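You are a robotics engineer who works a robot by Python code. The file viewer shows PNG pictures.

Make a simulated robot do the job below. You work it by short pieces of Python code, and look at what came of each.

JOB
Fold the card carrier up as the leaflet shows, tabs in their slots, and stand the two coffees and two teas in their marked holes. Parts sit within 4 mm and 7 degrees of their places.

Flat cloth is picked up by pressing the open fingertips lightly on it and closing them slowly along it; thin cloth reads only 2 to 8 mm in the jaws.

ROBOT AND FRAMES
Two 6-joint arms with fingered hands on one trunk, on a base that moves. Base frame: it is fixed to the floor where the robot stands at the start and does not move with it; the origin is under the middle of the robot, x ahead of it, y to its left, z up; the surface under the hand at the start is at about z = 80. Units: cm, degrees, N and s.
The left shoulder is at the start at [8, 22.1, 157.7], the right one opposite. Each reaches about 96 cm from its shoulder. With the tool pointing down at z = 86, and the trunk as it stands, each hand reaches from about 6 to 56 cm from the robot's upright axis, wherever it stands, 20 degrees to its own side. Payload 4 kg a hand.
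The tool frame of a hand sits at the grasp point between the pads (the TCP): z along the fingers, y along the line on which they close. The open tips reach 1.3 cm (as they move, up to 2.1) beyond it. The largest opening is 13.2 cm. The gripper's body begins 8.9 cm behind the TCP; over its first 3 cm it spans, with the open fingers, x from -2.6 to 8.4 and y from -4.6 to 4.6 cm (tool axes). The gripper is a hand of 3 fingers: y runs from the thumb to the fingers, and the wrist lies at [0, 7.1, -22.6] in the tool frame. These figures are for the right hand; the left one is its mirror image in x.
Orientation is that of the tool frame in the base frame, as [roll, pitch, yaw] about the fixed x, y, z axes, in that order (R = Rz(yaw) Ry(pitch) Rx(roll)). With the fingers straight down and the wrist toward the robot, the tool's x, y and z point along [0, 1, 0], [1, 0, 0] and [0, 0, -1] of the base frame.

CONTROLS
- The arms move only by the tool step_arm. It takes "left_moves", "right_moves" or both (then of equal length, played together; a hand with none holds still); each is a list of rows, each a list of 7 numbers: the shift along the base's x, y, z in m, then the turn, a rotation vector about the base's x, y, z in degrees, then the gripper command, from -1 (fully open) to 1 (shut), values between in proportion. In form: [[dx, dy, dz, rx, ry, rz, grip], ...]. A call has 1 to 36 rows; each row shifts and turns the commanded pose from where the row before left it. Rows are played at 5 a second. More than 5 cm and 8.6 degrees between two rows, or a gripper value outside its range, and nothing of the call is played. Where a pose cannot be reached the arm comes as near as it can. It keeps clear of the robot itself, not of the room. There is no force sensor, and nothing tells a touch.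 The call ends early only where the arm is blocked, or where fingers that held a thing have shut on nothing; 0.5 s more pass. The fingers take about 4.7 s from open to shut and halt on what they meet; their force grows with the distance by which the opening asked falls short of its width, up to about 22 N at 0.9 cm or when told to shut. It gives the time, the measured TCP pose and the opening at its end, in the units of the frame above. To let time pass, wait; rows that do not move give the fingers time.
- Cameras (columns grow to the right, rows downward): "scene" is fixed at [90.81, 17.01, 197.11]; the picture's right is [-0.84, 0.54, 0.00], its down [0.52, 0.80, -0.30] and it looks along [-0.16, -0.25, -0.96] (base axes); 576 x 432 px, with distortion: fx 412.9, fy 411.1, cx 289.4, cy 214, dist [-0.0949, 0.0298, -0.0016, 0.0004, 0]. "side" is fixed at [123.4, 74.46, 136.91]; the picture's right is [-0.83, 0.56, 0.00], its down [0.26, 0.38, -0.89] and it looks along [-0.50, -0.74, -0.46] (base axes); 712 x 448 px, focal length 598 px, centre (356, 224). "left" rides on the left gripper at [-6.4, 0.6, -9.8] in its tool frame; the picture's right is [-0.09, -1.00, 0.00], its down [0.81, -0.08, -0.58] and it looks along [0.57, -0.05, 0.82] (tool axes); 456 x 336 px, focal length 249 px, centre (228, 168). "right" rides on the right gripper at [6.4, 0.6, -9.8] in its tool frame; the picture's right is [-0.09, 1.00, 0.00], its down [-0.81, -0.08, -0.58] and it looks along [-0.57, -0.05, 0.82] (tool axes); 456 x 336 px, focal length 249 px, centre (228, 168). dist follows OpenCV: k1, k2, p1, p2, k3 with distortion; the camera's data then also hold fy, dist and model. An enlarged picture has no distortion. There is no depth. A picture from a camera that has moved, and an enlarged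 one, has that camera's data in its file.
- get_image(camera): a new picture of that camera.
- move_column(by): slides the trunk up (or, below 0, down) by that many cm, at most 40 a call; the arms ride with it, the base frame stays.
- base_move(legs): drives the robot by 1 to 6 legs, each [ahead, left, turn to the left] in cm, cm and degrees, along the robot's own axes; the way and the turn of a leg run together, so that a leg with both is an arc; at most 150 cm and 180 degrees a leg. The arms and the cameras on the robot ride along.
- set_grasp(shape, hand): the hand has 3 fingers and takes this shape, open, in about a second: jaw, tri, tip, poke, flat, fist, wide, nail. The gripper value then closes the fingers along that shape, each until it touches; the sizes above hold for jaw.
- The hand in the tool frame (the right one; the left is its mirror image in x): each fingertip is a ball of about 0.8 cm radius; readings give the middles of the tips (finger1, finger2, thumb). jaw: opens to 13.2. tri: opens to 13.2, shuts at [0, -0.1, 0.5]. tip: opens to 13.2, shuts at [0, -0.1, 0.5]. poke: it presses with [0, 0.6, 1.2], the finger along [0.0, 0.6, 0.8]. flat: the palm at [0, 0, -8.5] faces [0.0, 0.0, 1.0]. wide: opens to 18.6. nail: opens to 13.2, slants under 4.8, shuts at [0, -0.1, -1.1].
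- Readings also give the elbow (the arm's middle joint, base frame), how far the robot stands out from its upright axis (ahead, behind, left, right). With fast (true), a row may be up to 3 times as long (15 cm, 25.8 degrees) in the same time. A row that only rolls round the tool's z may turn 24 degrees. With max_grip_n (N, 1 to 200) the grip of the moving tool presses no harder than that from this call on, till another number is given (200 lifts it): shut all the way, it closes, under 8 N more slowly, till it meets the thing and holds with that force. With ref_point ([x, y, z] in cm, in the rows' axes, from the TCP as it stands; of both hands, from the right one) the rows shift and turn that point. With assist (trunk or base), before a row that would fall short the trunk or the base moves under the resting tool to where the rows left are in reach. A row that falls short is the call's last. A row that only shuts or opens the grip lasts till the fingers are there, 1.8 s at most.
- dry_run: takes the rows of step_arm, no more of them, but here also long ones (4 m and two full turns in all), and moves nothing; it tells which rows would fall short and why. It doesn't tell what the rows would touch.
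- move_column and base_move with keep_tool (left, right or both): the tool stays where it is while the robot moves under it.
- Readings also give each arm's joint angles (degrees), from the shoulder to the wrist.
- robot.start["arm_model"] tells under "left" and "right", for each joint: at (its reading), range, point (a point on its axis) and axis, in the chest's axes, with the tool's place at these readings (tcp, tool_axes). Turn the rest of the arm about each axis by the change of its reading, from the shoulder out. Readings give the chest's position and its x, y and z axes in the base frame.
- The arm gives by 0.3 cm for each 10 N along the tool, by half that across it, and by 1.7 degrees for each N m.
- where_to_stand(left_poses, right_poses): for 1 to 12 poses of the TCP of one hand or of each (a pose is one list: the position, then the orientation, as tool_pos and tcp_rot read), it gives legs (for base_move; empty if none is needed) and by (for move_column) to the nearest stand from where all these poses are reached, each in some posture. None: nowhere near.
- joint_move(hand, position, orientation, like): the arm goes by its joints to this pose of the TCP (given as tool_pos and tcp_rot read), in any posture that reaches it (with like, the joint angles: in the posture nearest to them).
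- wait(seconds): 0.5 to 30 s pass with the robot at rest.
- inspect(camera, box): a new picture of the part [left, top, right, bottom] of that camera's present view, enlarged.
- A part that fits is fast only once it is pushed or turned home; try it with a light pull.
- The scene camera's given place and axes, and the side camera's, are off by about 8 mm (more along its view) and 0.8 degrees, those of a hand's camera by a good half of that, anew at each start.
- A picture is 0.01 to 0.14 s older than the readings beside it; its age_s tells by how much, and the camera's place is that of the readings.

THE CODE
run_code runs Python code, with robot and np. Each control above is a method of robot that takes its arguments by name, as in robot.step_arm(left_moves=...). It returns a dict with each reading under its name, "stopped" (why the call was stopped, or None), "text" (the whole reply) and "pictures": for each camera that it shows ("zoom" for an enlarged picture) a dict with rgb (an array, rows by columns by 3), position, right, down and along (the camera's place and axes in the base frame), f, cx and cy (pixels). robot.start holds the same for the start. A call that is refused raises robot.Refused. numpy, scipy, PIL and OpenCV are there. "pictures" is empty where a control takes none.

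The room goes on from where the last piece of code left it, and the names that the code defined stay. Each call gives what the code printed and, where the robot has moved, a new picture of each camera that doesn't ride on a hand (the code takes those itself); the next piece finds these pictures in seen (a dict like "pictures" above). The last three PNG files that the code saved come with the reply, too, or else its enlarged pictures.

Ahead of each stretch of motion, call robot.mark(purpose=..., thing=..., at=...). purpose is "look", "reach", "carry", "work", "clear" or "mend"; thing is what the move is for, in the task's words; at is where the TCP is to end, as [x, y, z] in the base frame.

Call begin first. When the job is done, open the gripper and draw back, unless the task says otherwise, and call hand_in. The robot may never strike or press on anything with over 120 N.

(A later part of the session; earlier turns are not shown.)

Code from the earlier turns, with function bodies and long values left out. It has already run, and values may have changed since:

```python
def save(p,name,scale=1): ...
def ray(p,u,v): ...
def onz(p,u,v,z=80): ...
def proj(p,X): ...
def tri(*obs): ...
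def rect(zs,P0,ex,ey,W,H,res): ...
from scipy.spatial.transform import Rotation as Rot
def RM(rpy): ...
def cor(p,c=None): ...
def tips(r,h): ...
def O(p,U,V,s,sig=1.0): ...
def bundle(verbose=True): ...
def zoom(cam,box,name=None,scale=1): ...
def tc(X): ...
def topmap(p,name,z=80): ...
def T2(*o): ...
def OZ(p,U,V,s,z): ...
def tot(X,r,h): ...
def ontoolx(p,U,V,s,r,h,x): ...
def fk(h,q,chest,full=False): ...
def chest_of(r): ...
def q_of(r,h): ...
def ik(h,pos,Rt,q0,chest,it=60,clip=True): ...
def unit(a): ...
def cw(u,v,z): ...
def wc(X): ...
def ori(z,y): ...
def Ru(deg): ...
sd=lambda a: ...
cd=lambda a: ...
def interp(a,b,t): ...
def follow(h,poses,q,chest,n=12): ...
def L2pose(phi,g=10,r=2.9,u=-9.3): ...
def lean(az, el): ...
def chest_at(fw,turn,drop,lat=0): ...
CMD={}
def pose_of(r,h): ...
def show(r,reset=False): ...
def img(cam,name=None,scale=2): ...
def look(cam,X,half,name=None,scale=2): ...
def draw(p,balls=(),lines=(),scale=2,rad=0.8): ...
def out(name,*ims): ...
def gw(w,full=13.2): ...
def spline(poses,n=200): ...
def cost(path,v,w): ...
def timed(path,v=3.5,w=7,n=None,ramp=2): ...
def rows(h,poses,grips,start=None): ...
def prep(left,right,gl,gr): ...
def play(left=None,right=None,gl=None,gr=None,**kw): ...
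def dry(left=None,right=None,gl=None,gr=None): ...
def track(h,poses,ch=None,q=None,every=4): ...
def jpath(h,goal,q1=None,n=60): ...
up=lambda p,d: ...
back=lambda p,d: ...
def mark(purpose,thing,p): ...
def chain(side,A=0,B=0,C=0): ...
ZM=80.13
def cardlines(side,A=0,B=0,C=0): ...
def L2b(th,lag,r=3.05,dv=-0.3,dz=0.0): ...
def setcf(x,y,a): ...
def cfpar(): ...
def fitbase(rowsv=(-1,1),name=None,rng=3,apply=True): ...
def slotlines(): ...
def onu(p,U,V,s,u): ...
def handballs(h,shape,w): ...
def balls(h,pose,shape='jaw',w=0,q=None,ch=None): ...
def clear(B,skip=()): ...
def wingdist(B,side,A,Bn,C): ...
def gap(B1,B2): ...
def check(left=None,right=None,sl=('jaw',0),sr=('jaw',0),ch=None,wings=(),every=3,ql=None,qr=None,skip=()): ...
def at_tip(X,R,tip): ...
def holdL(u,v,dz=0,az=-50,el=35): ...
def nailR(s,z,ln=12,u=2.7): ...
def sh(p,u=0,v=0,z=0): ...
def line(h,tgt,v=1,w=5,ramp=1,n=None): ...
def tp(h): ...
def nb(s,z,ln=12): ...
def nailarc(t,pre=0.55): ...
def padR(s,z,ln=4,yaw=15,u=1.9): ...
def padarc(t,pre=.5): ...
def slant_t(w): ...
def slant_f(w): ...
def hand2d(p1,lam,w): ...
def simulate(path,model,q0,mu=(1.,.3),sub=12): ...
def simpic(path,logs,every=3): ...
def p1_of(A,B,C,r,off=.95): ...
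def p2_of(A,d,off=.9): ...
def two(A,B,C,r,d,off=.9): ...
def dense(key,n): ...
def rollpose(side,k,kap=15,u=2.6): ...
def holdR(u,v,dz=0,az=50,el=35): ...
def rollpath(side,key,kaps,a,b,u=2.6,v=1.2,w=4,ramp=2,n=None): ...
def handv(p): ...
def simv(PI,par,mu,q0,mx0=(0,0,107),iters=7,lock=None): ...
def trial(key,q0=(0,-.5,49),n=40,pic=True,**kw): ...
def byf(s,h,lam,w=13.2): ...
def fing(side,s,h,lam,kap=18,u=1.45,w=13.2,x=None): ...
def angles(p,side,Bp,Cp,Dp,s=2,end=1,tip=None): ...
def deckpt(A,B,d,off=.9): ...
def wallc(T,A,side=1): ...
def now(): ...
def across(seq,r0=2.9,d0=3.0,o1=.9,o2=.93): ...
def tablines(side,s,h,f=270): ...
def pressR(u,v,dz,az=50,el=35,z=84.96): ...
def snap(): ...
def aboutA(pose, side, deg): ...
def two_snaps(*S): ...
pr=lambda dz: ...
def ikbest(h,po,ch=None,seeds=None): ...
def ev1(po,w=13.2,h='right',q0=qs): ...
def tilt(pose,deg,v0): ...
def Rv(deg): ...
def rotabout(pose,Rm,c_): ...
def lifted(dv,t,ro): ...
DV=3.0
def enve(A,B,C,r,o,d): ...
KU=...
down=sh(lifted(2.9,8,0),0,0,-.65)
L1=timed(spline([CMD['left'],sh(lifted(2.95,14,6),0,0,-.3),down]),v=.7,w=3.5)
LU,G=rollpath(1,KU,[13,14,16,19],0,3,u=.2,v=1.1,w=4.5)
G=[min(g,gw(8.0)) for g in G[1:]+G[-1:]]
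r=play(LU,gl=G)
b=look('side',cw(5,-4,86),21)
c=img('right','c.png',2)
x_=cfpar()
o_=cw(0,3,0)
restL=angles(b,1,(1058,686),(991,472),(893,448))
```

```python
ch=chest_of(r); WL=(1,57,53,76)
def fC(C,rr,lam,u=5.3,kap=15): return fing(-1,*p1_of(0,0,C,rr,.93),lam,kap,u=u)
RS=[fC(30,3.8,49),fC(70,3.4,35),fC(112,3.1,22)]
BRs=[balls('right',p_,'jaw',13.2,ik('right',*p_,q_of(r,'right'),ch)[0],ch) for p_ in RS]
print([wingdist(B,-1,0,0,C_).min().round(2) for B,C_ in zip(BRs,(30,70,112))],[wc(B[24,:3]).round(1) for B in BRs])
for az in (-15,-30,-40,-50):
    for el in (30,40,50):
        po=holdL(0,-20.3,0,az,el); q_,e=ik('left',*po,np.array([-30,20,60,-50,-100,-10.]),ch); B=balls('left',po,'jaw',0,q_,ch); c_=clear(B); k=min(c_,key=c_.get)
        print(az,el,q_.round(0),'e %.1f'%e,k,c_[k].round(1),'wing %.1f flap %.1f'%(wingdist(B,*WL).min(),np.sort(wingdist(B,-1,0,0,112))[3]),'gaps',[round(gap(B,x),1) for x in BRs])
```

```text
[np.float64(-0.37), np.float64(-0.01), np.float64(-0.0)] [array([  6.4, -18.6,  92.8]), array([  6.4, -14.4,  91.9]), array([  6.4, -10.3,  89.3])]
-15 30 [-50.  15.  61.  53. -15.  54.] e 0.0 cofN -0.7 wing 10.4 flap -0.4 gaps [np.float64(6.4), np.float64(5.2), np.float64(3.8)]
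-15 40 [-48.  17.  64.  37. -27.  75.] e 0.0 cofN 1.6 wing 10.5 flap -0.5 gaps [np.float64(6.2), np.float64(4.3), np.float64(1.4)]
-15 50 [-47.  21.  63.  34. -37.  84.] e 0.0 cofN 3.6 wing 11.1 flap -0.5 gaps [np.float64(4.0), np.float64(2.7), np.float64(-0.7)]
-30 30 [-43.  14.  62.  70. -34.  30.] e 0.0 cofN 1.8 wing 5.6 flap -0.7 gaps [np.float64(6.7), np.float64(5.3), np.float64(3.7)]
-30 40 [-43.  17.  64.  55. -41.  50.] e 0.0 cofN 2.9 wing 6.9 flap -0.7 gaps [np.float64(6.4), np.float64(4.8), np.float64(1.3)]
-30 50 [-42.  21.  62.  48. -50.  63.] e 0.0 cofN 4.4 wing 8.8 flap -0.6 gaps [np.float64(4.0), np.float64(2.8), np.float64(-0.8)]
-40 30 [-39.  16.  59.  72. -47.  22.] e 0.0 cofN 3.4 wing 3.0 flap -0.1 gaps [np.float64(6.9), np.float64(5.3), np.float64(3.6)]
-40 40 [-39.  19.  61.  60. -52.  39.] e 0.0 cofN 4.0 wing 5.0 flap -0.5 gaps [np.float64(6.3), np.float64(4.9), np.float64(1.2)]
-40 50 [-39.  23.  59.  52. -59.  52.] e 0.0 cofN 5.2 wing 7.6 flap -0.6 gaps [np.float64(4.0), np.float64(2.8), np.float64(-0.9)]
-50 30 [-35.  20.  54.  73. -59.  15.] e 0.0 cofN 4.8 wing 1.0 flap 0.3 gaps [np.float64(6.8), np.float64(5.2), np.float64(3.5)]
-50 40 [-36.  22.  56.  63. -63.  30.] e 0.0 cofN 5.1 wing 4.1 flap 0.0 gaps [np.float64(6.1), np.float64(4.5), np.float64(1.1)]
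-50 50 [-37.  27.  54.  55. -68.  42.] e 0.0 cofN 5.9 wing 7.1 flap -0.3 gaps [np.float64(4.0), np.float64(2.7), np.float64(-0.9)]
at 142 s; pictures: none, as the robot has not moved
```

```python
hl=lambda dz,u=0.2,v=-19.7:holdL(u,v,dz,-48,35)
hov=hl(2.8)
k0=CMD['left']; k1=fing(1,14.8,2.2,66,20,u=-.8); k2=fing(1,16.0,8,60,24,u=-1.2)
def mixR(pa,pb,t): return interp(pa,pb,t)[1]
k3=(cw(-1,6,100.2),mixR(k2,hov,.25)); k4=(cw(-1,-4,98),mixR(k2,hov,.6)); k5=(cw(0,-15,90.5),mixR(k2,hov,.92))
LP=timed(spline([k0,k1,k2,k3,k4,k5,hov]),v=2.3,w=6,ramp=3); n=len(LP); print(n)
W=[max(0,13.2-.56*max(0,i-4)) for i in range(n)]
check(LP,None,sl=('jaw',W),sr=('jaw',13.2),wings=[WL],every=2);
```

```text
25
0 l [ 0.3 10.2 88.8] q[  9  13  57 110 -94  63] e0.0 sencha 13.5 low 80.7 w1 -0.5 |  gap 25.0
2 l [ 0.1 12.7 89.7] q[ 12  10  65 106 -93  67] e0.0 sencha 15.3 low 81.8 w1 1.4 |  gap 27.0
4 l [-0.2 13.1 94.2] q[ 12   5  82 103 -88  75] e0.0 sencha 16.4 low 86.5 w1 2.7 |  gap 27.8
6 l [-0.7 11.2 98. ] q[  9   3  93  99 -86  78] e0.0 sencha 16.6 low 90.9 w1 2.7 |  gap 27.0
8 l [ -1.    7.2 100. ] q[  4   3  98  95 -85  76] e0.0 sencha 16.1 low 93.7 w1 1.1 |  gap 24.4
10 l [-1.   2.8 99.9] q[ -3   4  99  89 -84  69] e0.0 sencha 15.4 low 94.4 w1 2.2 |  gap 20.5
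12 l [-1.  -1.6 98.8] q[-10   5  98  83 -83  62] e0.0 sencha 15.2 low 94.3 w1 2.8 |  gap 16.6
14 l [-0.9 -5.8 97.2] q[-16   6  96  77 -80  56] e0.0 sencha 14.6 low 93.6 w1 4.5 |  gap 13.0
16 l [-0.5 -9.6 94.9] q[-22   8  91  71 -77  49] e0.0 cofN 13.1 low 91.9 w1 6.7 |  gap 9.7
18 l [ -0.1 -13.1  92.1] q[-26  11  84  67 -74  43] e0.0 cofN 9.9 low 89.6 w1 6.6 |  gap 6.2
20 l [ -0.  -16.5  89.2] q[-31  14  77  64 -69  37] e0.0 cofN 7.7 low 86.9 w1 4.8 |  gap 4.0
22 l [ -0.1 -19.3  86.4] q[-34  17  69  64 -64  32] e0.0 cofN 6.3 low 84.3 w1 4.1 |  gap 4.5
24 l [ -0.2 -20.4  85.1] q[-35  18  65  64 -62  30] e0.0 cofN 5.3 low 83.1 w1 4.0 |  gap 5.1
max dq 9
at 142 s; pictures: none, as the robot has not moved
```

```python
k1=fing(1,14.0,1.7,66,20,u=-.8)
mark('clear','card carrier, left wing',k1)
r=play(line('left',k1,v=.6,w=3))
fitbase(rowsv=(-1,1),rng=2)
b=look('side',cw(5,-4,86),21); out('b.png',draw(b,(),cardlines(*WL)+cardlines(-1,8,3,1)))
c=img('right','c.png',2); print(wc(tips(r,'right')))
```

```text
t 143.7 stopped None chest [6.96, 2.43, 140.68] robot [6.77, 2.47, 19.8]
left uvz [ 0.13 11.85 89.  ] err [-0.03  0.07  0.03] rot [ 0.09  0.34 -0.44] w 13.11 q [ 10.7  10.1  63.8 106.8 -93.4  66. ] tips [[-1.16, 7.37, 0.48], [1.19, 7.32, 0.49], [0.05, -7.52, 0.39]]
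right uvz [  6.35 -23.67  87.22] err [ 0.05  0.06 -0.03] rot [ 0.01 -0.03  0.09] w 13.12 q [  31.6   25.7   49.7   85.8 -105.7   64.9] tips [[1.21, 7.41, 0.64], [-1.17, 7.37, 0.54], [-0.04, -7.48, 0.45]]
base [59.61 16.77 16.45] change [-0.24  0.23  0.38] score -0.92
[[  7.66 -28.64  81.43]
 [  5.33 -28.2   81.12]
 [  6.48 -18.75  92.57]]
at 144 s; pictures: scene, side, b.png, c.png
```

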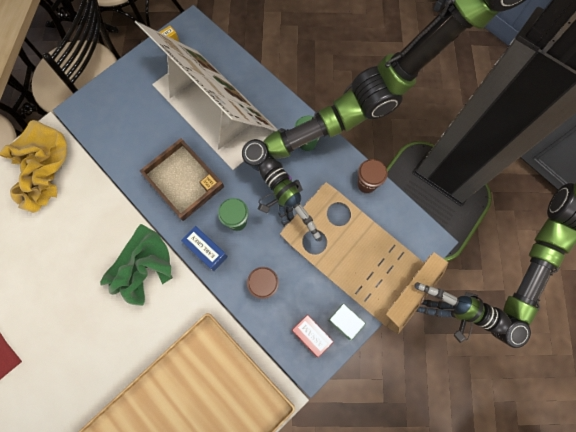

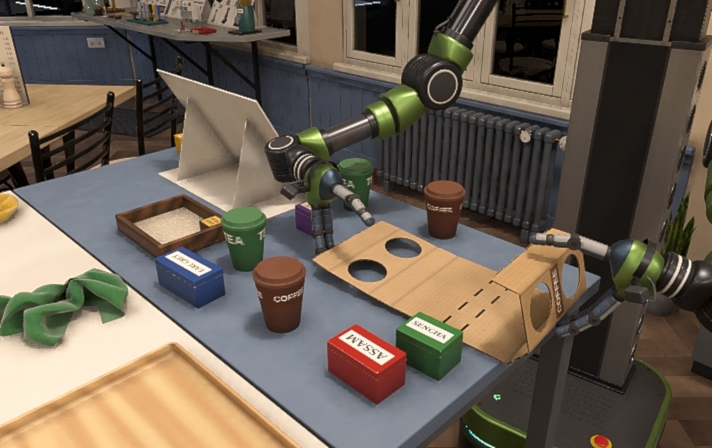

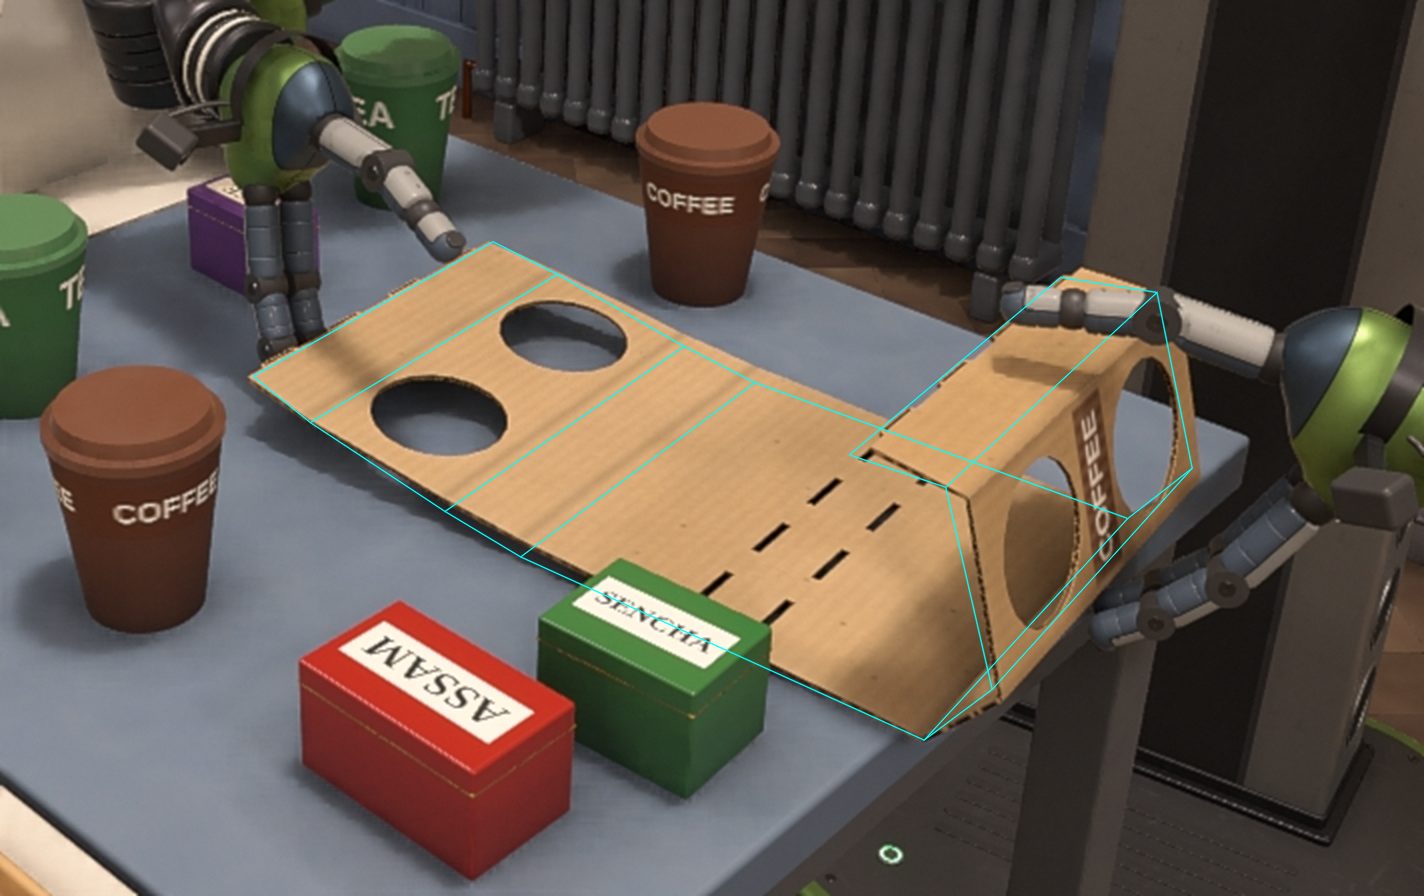

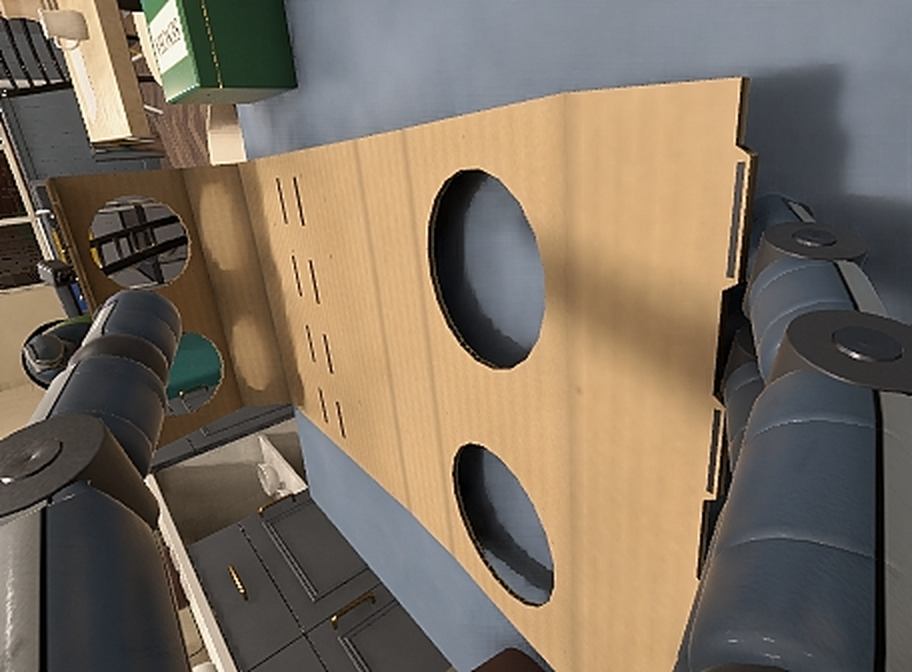

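```python
restL=angles(b,1,(1000,699),(968,499),(875,453)); WL=(1,*restL)
hov=hl(2.3)
k2=fing(1,16.6,8,60,24,u=-1.2)
k3=(cw(-1,6.5,101),mixR(k2,hov,.25)); k4=(cw(-1,-4,98.3),mixR(k2,hov,.6)); k5=(cw(0,-15,90.5),mixR(k2,hov,.92))
LP=timed(spline([CMD['left'],fing(1,15.6,3.2,64,21,u=-.9),k2,k3,k4,k5,hov]),v=2.3,w=6,ramp=3,n=26); n=len(LP)
W=[max(0,13.2-.56*max(0,i-4)) for i in range(n)]
check(LP,None,sl=('jaw',W),sr=('jaw',13.2),wings=[WL],every=3)
mark('reach','card carrier, hold right deck',hl(0))
r=play(LP,gl=[-1]*2+[1]*(n-2))
b=look('side',cw(5,-21,83),8); out('b.png',draw(b,np.vstack([tips(r,'right'),tips(r,'left')]),cardlines(-1,8,3,1)))
```

```text
[array([13.56, 83.76]), array([11.08, 92.36]), array([ 6.74, 92.56])] len [4.68 8.96 4.34] abs [ 50.75 106.12 177.31] rel [50.75 55.37 71.19]
0 l [ 0.3 12.  89.2] q[ 11  10  64 106 -93  66] e0.0 sencha 15.1 low 81.3 w1 0.6 |  gap 26.5
3 l [-0.2 13.6 93.5] q[ 13   5  80 103 -90  74] e0.0 sencha 17.0 low 85.7 w1 2.5 |  gap 28.5
6 l [-0.7 11.1 99. ] q[  9   2  95  98 -86  79] e0.0 sencha 17.3 low 92.0 w1 2.2 |  gap 27.6
9 l [ -1.    5.2 100.9] q[  1   3 100  92 -85  74] e0.0 sencha 16.5 low 95.1 w1 2.4 |  gap 23.3
12 l [-1.  -1.1 99.4] q[ -9   4 100  83 -83  64] e0.0 sencha 15.7 low 94.8 w1 2.9 |  gap 17.5
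15 l [-0.8 -7.  96.8] q[-18   6  96  75 -80  55] e0.0 sencha 14.7 low 93.4 w1 5.6 |  gap 12.3
18 l [ -0.2 -12.1  93. ] q[-25  10  87  68 -75  45] e0.0 cofN 10.8 low 90.4 w1 6.9 |  gap 7.5
21 l [ -0.  -16.9  88.7] q[-31  14  76  64 -68  37] e0.0 cofN 7.6 low 86.5 w1 4.4 |  gap 4.3
24 l [ -0.2 -20.1  85. ] q[-35  17  65  64 -62  30] e0.0 cofN 5.5 low 83.0 w1 3.8 |  gap 5.4
25 l [ -0.2 -20.4  84.6] q[-35  18  64  65 -61  29] e0.0 cofN 5.2 low 82.6 w1 3.8 |  gap 5.6
max dq 7
t 149.4 stopped None chest [7.04, 2.28, 140.88] robot [6.77, 2.47, 19.8]
left uvz [ -0.28 -20.36  84.7 ] err [-0.08  0.08  0.07] rot [-0.12  0.28  0.24] w 0.01 q [-35.4  16.8  65.6  64.6 -61.   30.2] tips [[-1.14, 0.46, 0.39], [1.21, 0.27, 0.44], [0.0, -0.34, 0.35]]
right uvz [  6.36 -24.04  87.21] err [ 0.05  0.01 -0.04] rot [ 0.01 -0.03  0.09] w 13.12 q [  31.5   25.7   49.8   85.8 -105.7   65. ] tips [[1.21, 7.41, 0.64], [-1.17, 7.37, 0.54], [-0.04, -7.48, 0.45]]
at 150 s; pictures: scene, side, b.png
```

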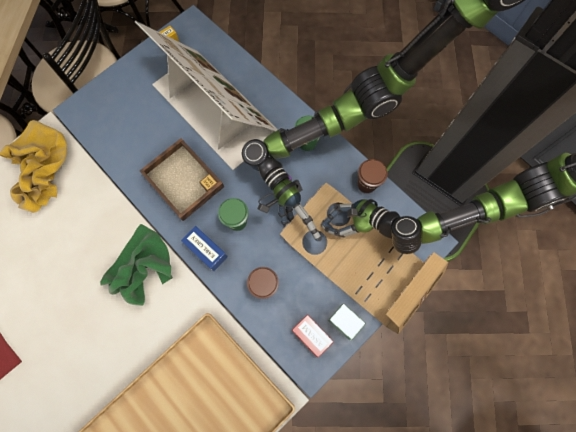

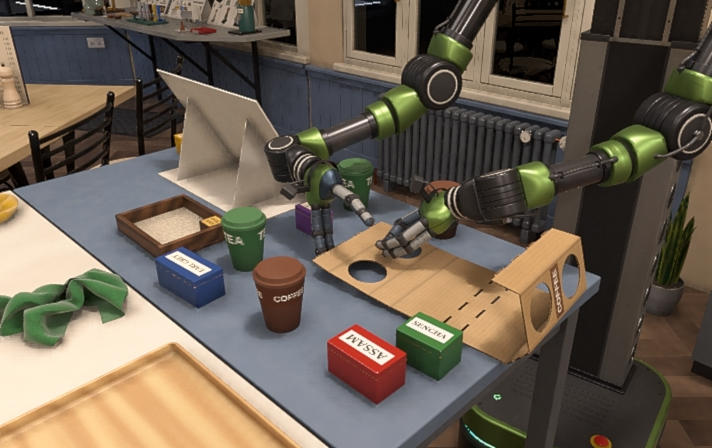

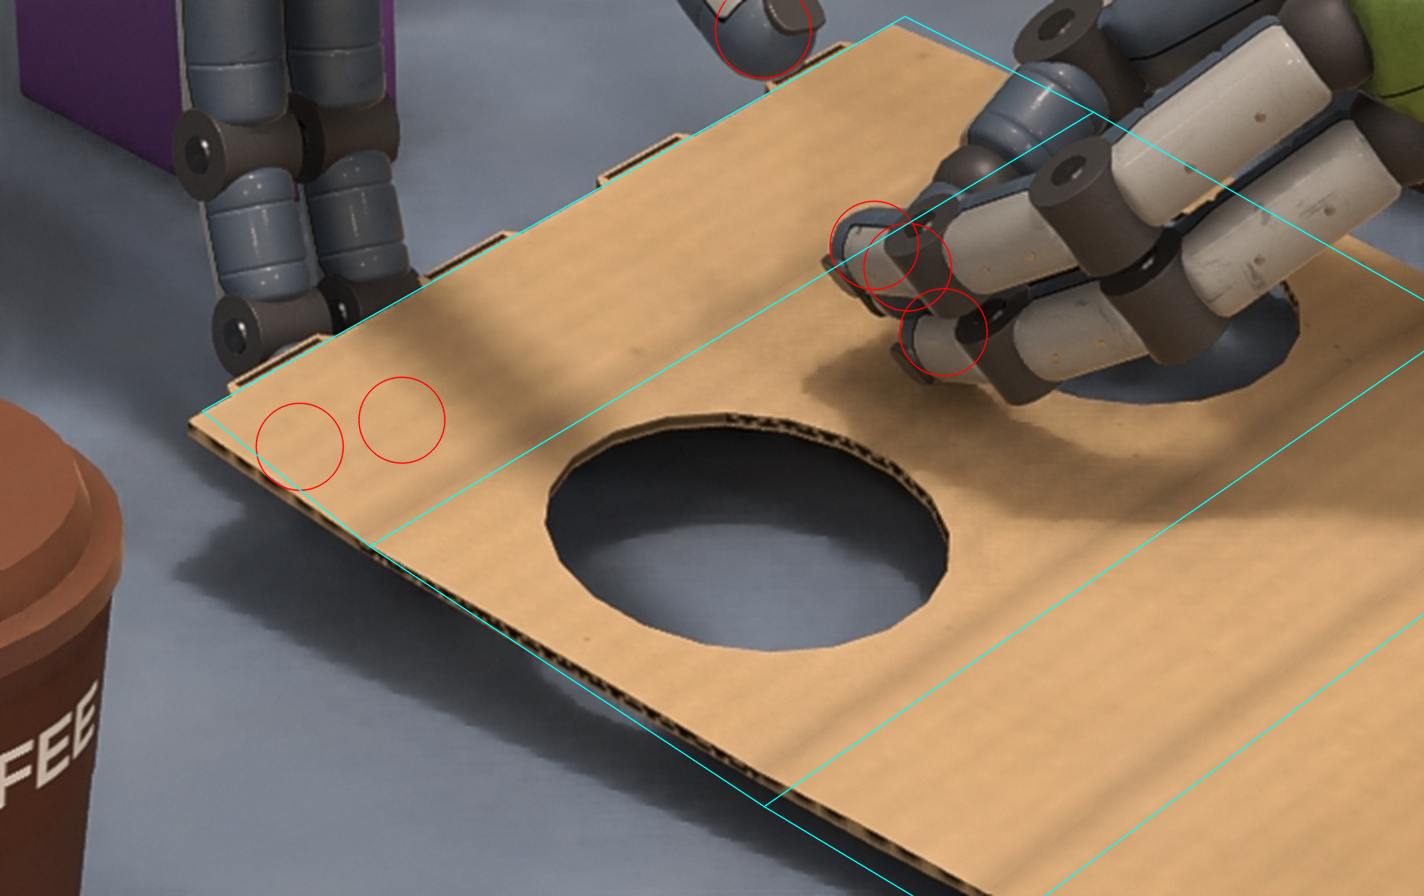

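```python
LP=timed(spline([CMD['left'],hl(1.4,.3,-19.8),hl(.6,.3,-20.05),hl(0,.3,-20.4),hl(-.5,.3,-20.45)]),v=.55,w=3)
mark('work','card carrier, right end flap',LP[-1])
r=play(LP)
fitbase(rowsv=(-1,1),rng=1.5)
T=tips(r,'right'); print(wc(T),wc(tips(r,'left')))
b=look('side',cw(5,-21,83),8); out('b.png',draw(b,np.vstack([T,tips(r,'left')]),cardlines(-1,0,0,35)))
```

```text
t 152.0 stopped None chest [6.85, 2.45, 140.69] robot [6.77, 2.48, 19.8]
left uvz [ -0.01 -21.2   82.45] err [ 0.1  -0.    0.62] rot [0.26 0.01 0.39] w 0.01 q [-36.2  19.5  57.8  66.8 -58.1  25.3] tips [[-1.25, 0.57, 0.51], [1.11, 0.29, 0.41], [0.02, -0.51, 0.31]]
right uvz [  6.32 -24.03  87.19] err [ 0.01  0.02 -0.06] rot [ 0.09 -0.15  0.  ] w 13.04 q [  31.6   25.9   49.2   85.7 -105.8   64.5] tips [[1.24, 7.51, 0.5], [-1.15, 7.52, 0.44], [-0.04, -7.48, 0.45]]
base [59.85 16.37 16.5 ] change [ 0.24 -0.4   0.04] score -0.85
[[  7.47 -28.39  81.41]
 [  5.16 -27.95  81.03]
 [  6.31 -18.35  92.55]] [[  1.05 -21.2   83.18]
 [ -0.12 -20.32  81.31]
 [ -0.35 -21.26  82.25]]
at 152 s; pictures: scene, side, b.png
```

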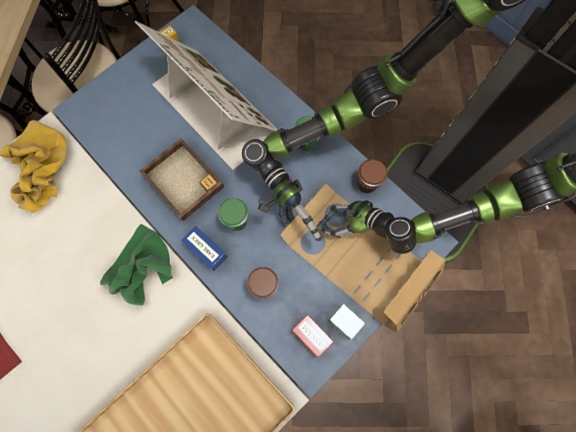

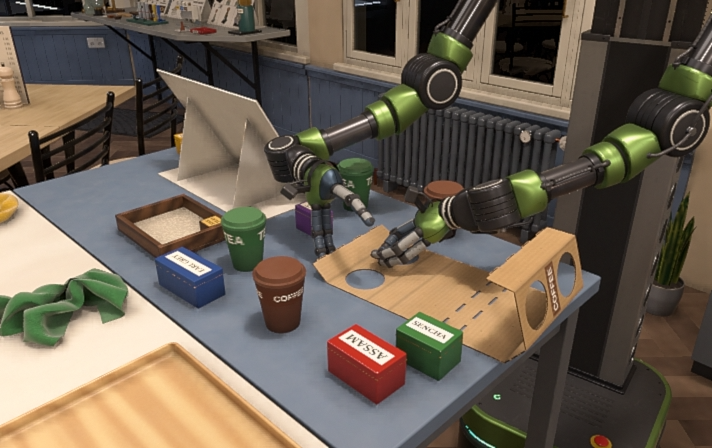

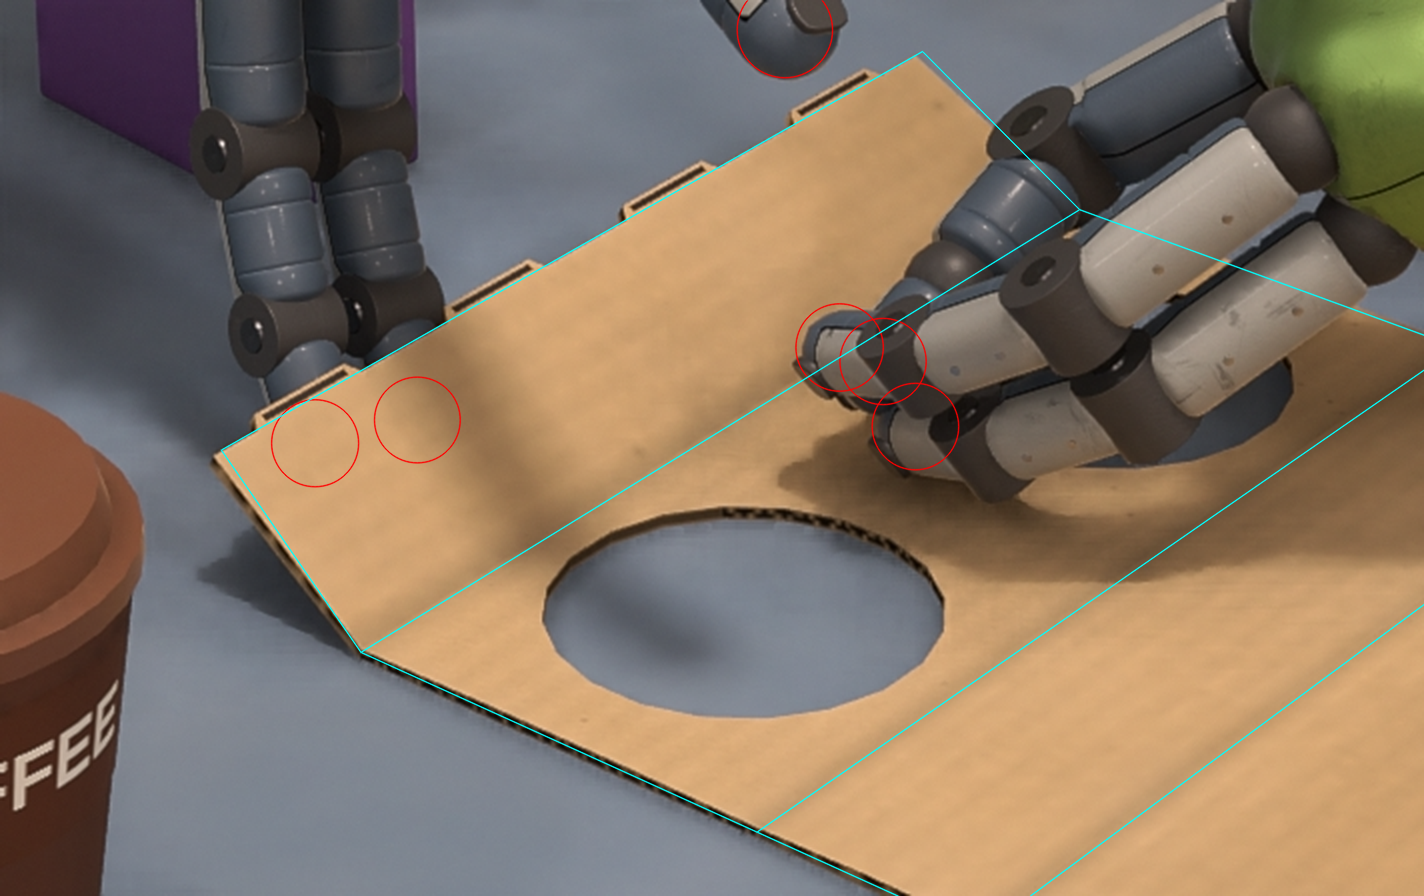

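```python
BLh=balls('left',pose_of(r,'left'),'jaw',0,q_of(r,'left'),ch)
print([np.sort(wingdist(BLh,-1,0,0,C_))[2:4].round(2) for C_ in (90,100,107,112)])
def flapdist(B,side,A,Bn,C):
    c_=chain(side,A,Bn,C); L=wc(B[:,:3]); p_=np.c_[side*L[:,1],L[:,2]-ZM]; a_,b_=c_[2],c_[4]
    t=np.clip((p_-a_)@(b_-a_)/((b_-a_)@(b_-a_)),0,1); return np.linalg.norm(p_-a_-t[:,None]*(b_-a_),axis=1)-B[:,3]-.13
print([(flapdist(BLh,-1,0,0,C_).min().round(2),flapdist(BLh,-1,0,0,C_).argmin()) for C_ in (90,100,107,112)])
RP=timed(spline([CMD['right'],fC(50,3.5,46,5.2),fC(70,3.35,40,5.2),fC(88,3.2,35,5.2),fC(104,3.05,31,5.2)]),v=.55,w=3); print(len(RP))
check(None,RP,sr=('jaw',13.2),every=4)
mark('work','card carrier, right end flap',RP[-1])
r=play(None,RP)
fitbase(rowsv=(-1,1),rng=1.5)
T=tips(r,'right'); print(wc(T))
b=look('side',cw(5,-21,83),8); out('b.png',draw(b,np.vstack([T,tips(r,'left')]),cardlines(-1,0,0,100)))
c=img('right','c.png',2)
```

```text
[array([0.57, 0.79]), array([0.57, 0.79]), array([0.55, 0.55]), array([0.17, 0.2 ])]
[(np.float64(1.74), np.int64(24)), (np.float64(1.12), np.int64(31)), (np.float64(0.55), np.int64(31)), (np.float64(0.17), np.int64(31))]
13
0 r [  6.2 -23.5  87.4] q[  31   27   48   85 -105   65] e0.0 leaflet 3.8 low 80.5 |  gap 6.4
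4 r [  6.2 -22.   88.3] q[  29   23   59   82 -103   70] e0.0 leaflet 5.5 low 81.8 |  gap 5.5
8 r [  6.2 -20.   88.2] q[ 25  19  69  76 -99  74] e0.0 leaflet 8.7 low 82.5 |  gap 4.5
12 r [  6.2 -18.5  87.8] q[ 22  17  73  72 -97  75] e0.0 rose 10.7 low 82.5 |  gap 3.8
max dq 3
t 155.2 stopped None chest [6.85, 2.44, 140.69] robot [6.77, 2.47, 19.8]
left uvz [ -0.12 -20.78  82.44] err [ 0.12 -0.04  0.61] rot [0.26 0.01 0.39] w 0.01 q [-36.2  19.6  57.7  66.8 -58.   25.2] tips [[-1.25, 0.57, 0.51], [1.11, 0.29, 0.41], [0.02, -0.51, 0.31]]
right uvz [  6.12 -18.61  87.92] err [-0.11 -0.1   0.1 ] rot [-0.48 -0.02  0.25] w 13.0 q [ 22.2  16.4  75.4  72.  -97.3  75.9] tips [[1.19, 7.28, 0.57], [-1.21, 7.28, 0.46], [-0.04, -7.48, 0.45]]
base [59.76 16.33 17.07] change [-0.1  -0.04  0.57] score -0.84
[[  7.3  -24.82  84.01]
 [  4.95 -24.54  83.57]
 [  6.15 -11.99  91.34]]
at 155 s; pictures: scene, side, b.png, c.png
```

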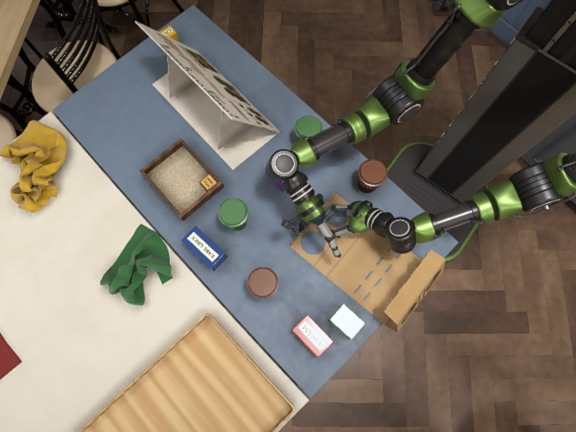

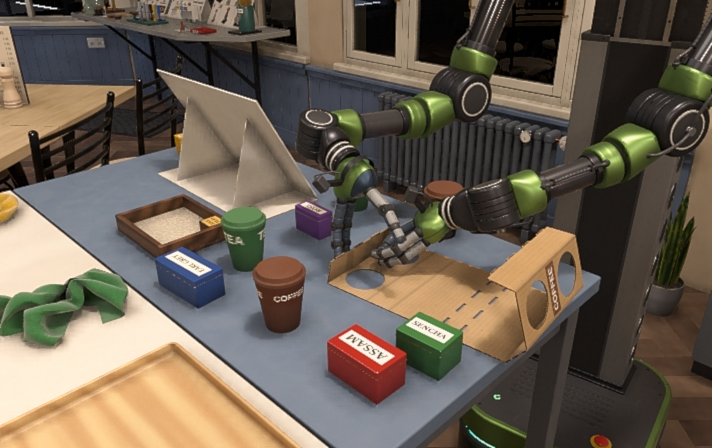

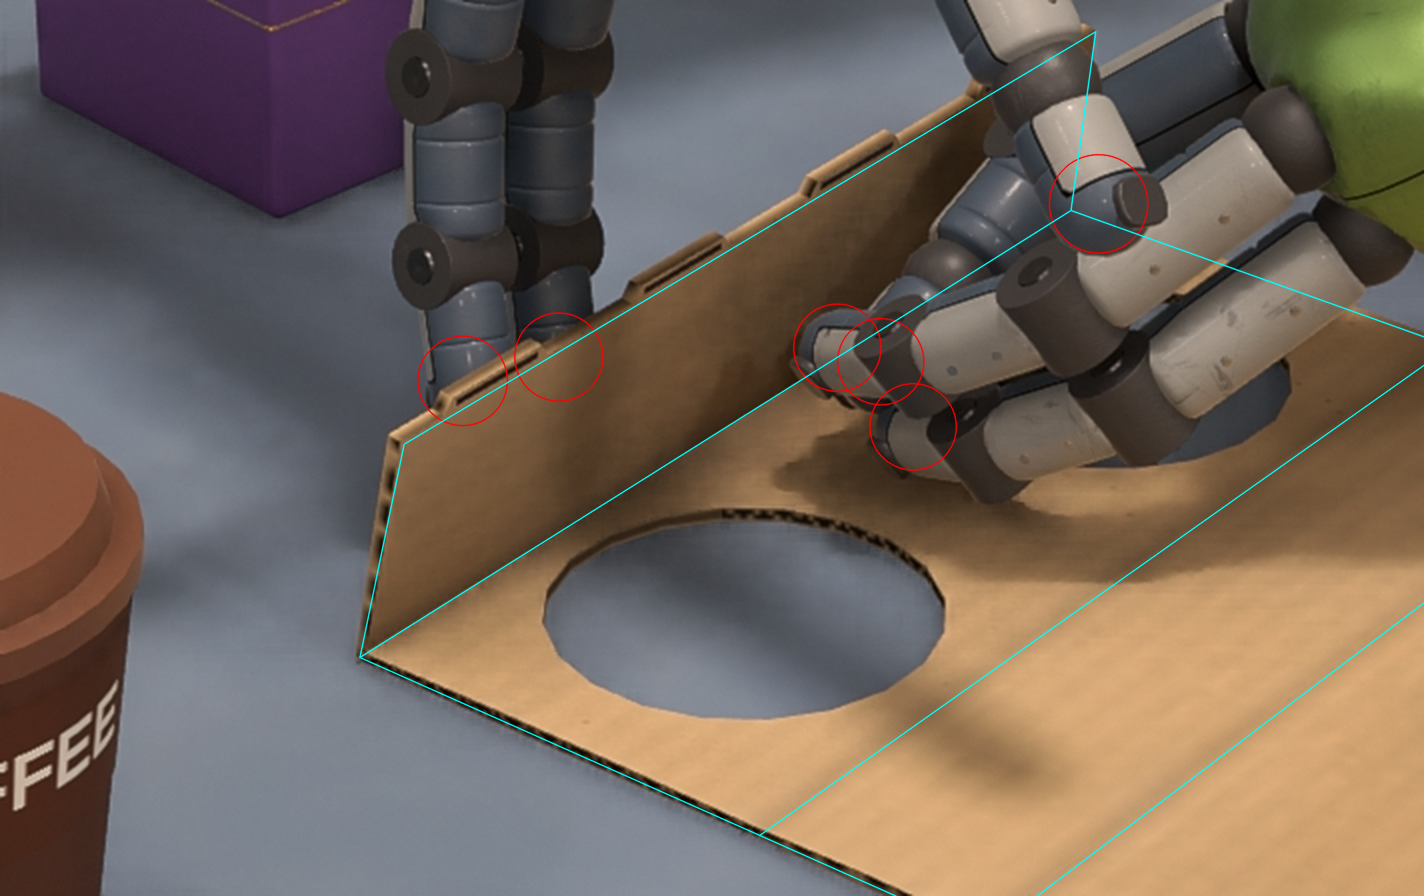

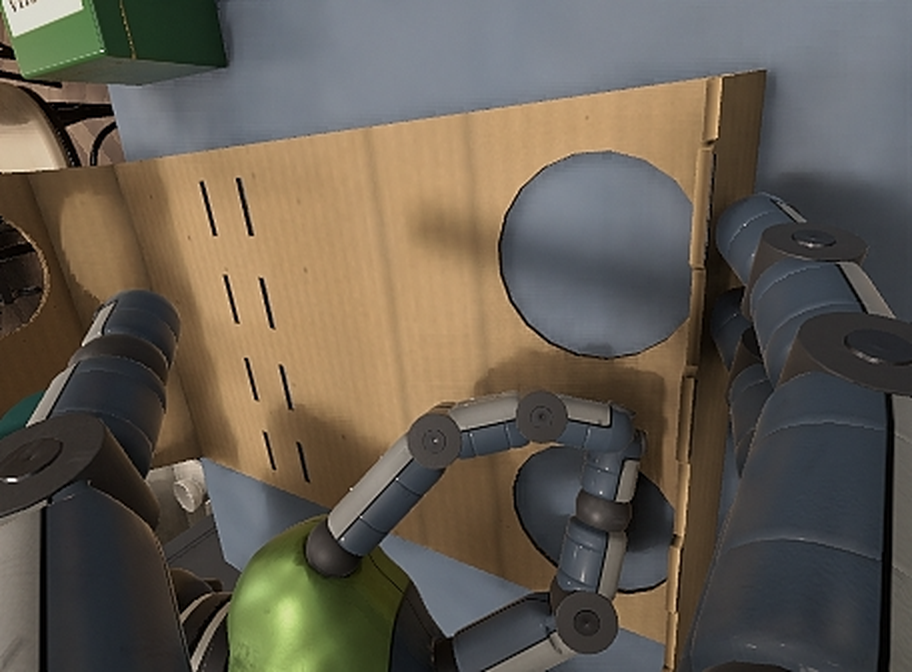

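```python
RP=line('right',fC(113,3.0,29,5.2),n=3)
r=play(None,RP)
b=look('side',cw(5,-21,83),8); out('a.png',draw(b,(),cardlines(-1,0,0,106)))
RP=timed(spline([CMD['right'],fC(90,3.25,33,5.2),fC(70,3.5,36,5.2),fC(54,3.9,38,5.2)]),n=9); 
t_=(1-np.cos(np.linspace(0,np.pi,10)[1:]))/2
RP=[sh(p_,0,-2.5*t,0) for p_,t in zip(RP,t_)]
LP=[sh(CMD['left'],0,-2.6*t,min(.35,.12*(i+1))) for i,t in enumerate(t_)]
check(LP,RP,sr=('jaw',13.2),every=4)
mark('work','card carrier, right end flap',RP[-1])
r=play(LP,RP)
x_=cfpar(); o_=cw(0,-1.3,0); setcf(o_[0],o_[1],x_[2]); fitbase(rowsv=(-1,1),rng=1.8)
T=tips(r,'right'); print(wc(T),wc(tips(r,'left')))
b=look('side',cw(5,-21,83),8); out('b.png',draw(b,np.vstack([T,tips(r,'left')]),cardlines(-1,0,0,55)))
```

```text
t 156.5 stopped None chest [6.81, 2.43, 140.68] robot [6.77, 2.47, 19.8]
left uvz [ -0.22 -20.78  82.45] err [ 0.12 -0.05  0.62] rot [0.26 0.   0.39] w 0.01 q [-36.2  19.6  57.6  66.9 -58.   25.2] tips [[-1.25, 0.57, 0.51], [1.22, 0.43, 0.35], [0.02, -0.51, 0.31]]
right uvz [  6.09 -17.96  87.46] err [-0.14 -0.08 -0.09] rot [-0.51  0.25  0.11] w 13.04 q [ 20.8  16.2  76.2  70.  -96.5  76.4] tips [[1.12, 7.45, 0.49], [-1.21, 7.28, 0.46], [-0.04, -7.48, 0.45]]
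0 l [ -0.3 -20.8  81.9] q[-36  21  55  68 -58  23] e0.0 cofN 4.9 low 79.9 | r [  6.2 -18.1  87.6] q[ 21  17  74  71 -96  75] e0.0 rose 11.2 low 82.5 |  gap 3.7
4 l [ -0.3 -22.3  82.2] q[-37  22  53  68 -57  23] e0.0 cofN 4.4 low 80.1 | r [  6.2 -21.5  88.1] q[  26   21   68   75 -101   73] e0.0 leaflet 7.6 low 82.5 |  gap 4.7
8 l [ -0.3 -23.3  82.2] q[-38  24  51  69 -55  23] e0.0 cofN 4.3 low 80.1 | r [  6.2 -24.5  87.9] q[  30   24   60   77 -104   69] e0.0 leaflet 4.1 low 82.0 |  gap 5.9
max dq 3
t 158.8 stopped None chest [6.89, 2.41, 140.73] robot [6.77, 2.47, 19.8]
left uvz [ -0.37 -23.22  82.41] err [-0.03  0.1   0.23] rot [0.26 0.16 0.23] w 0.01 q [-38.8  22.2  54.   67.5 -55.4  25.3] tips [[-1.25, 0.57, 0.51], [1.21, 0.33, 0.51], [-0.04, -0.4, 0.32]]
right uvz [  6.1  -24.34  87.86] err [-0.13  0.14 -0.07] rot [-0.09 -0.12  0.09] w 13.12 q [  30.1   22.8   62.3   77.4 -104.5   69.8] tips [[1.12, 7.45, 0.49], [-1.26, 7.5, 0.65], [-0.04, -7.48, 0.45]]
base [59.13 15.17 19.64] change [-1.01  0.08  2.58] score -0.84
[[  6.95 -29.52  83.14]
 [  4.71 -28.99  82.5 ]
 [  6.32 -17.54  92.11]] [[  0.73 -22.83  83.14]
 [ -0.35 -21.87  81.13]
 [ -0.56 -22.77  82.26]]
at 159 s; pictures: scene, side, a.png, b.png
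```

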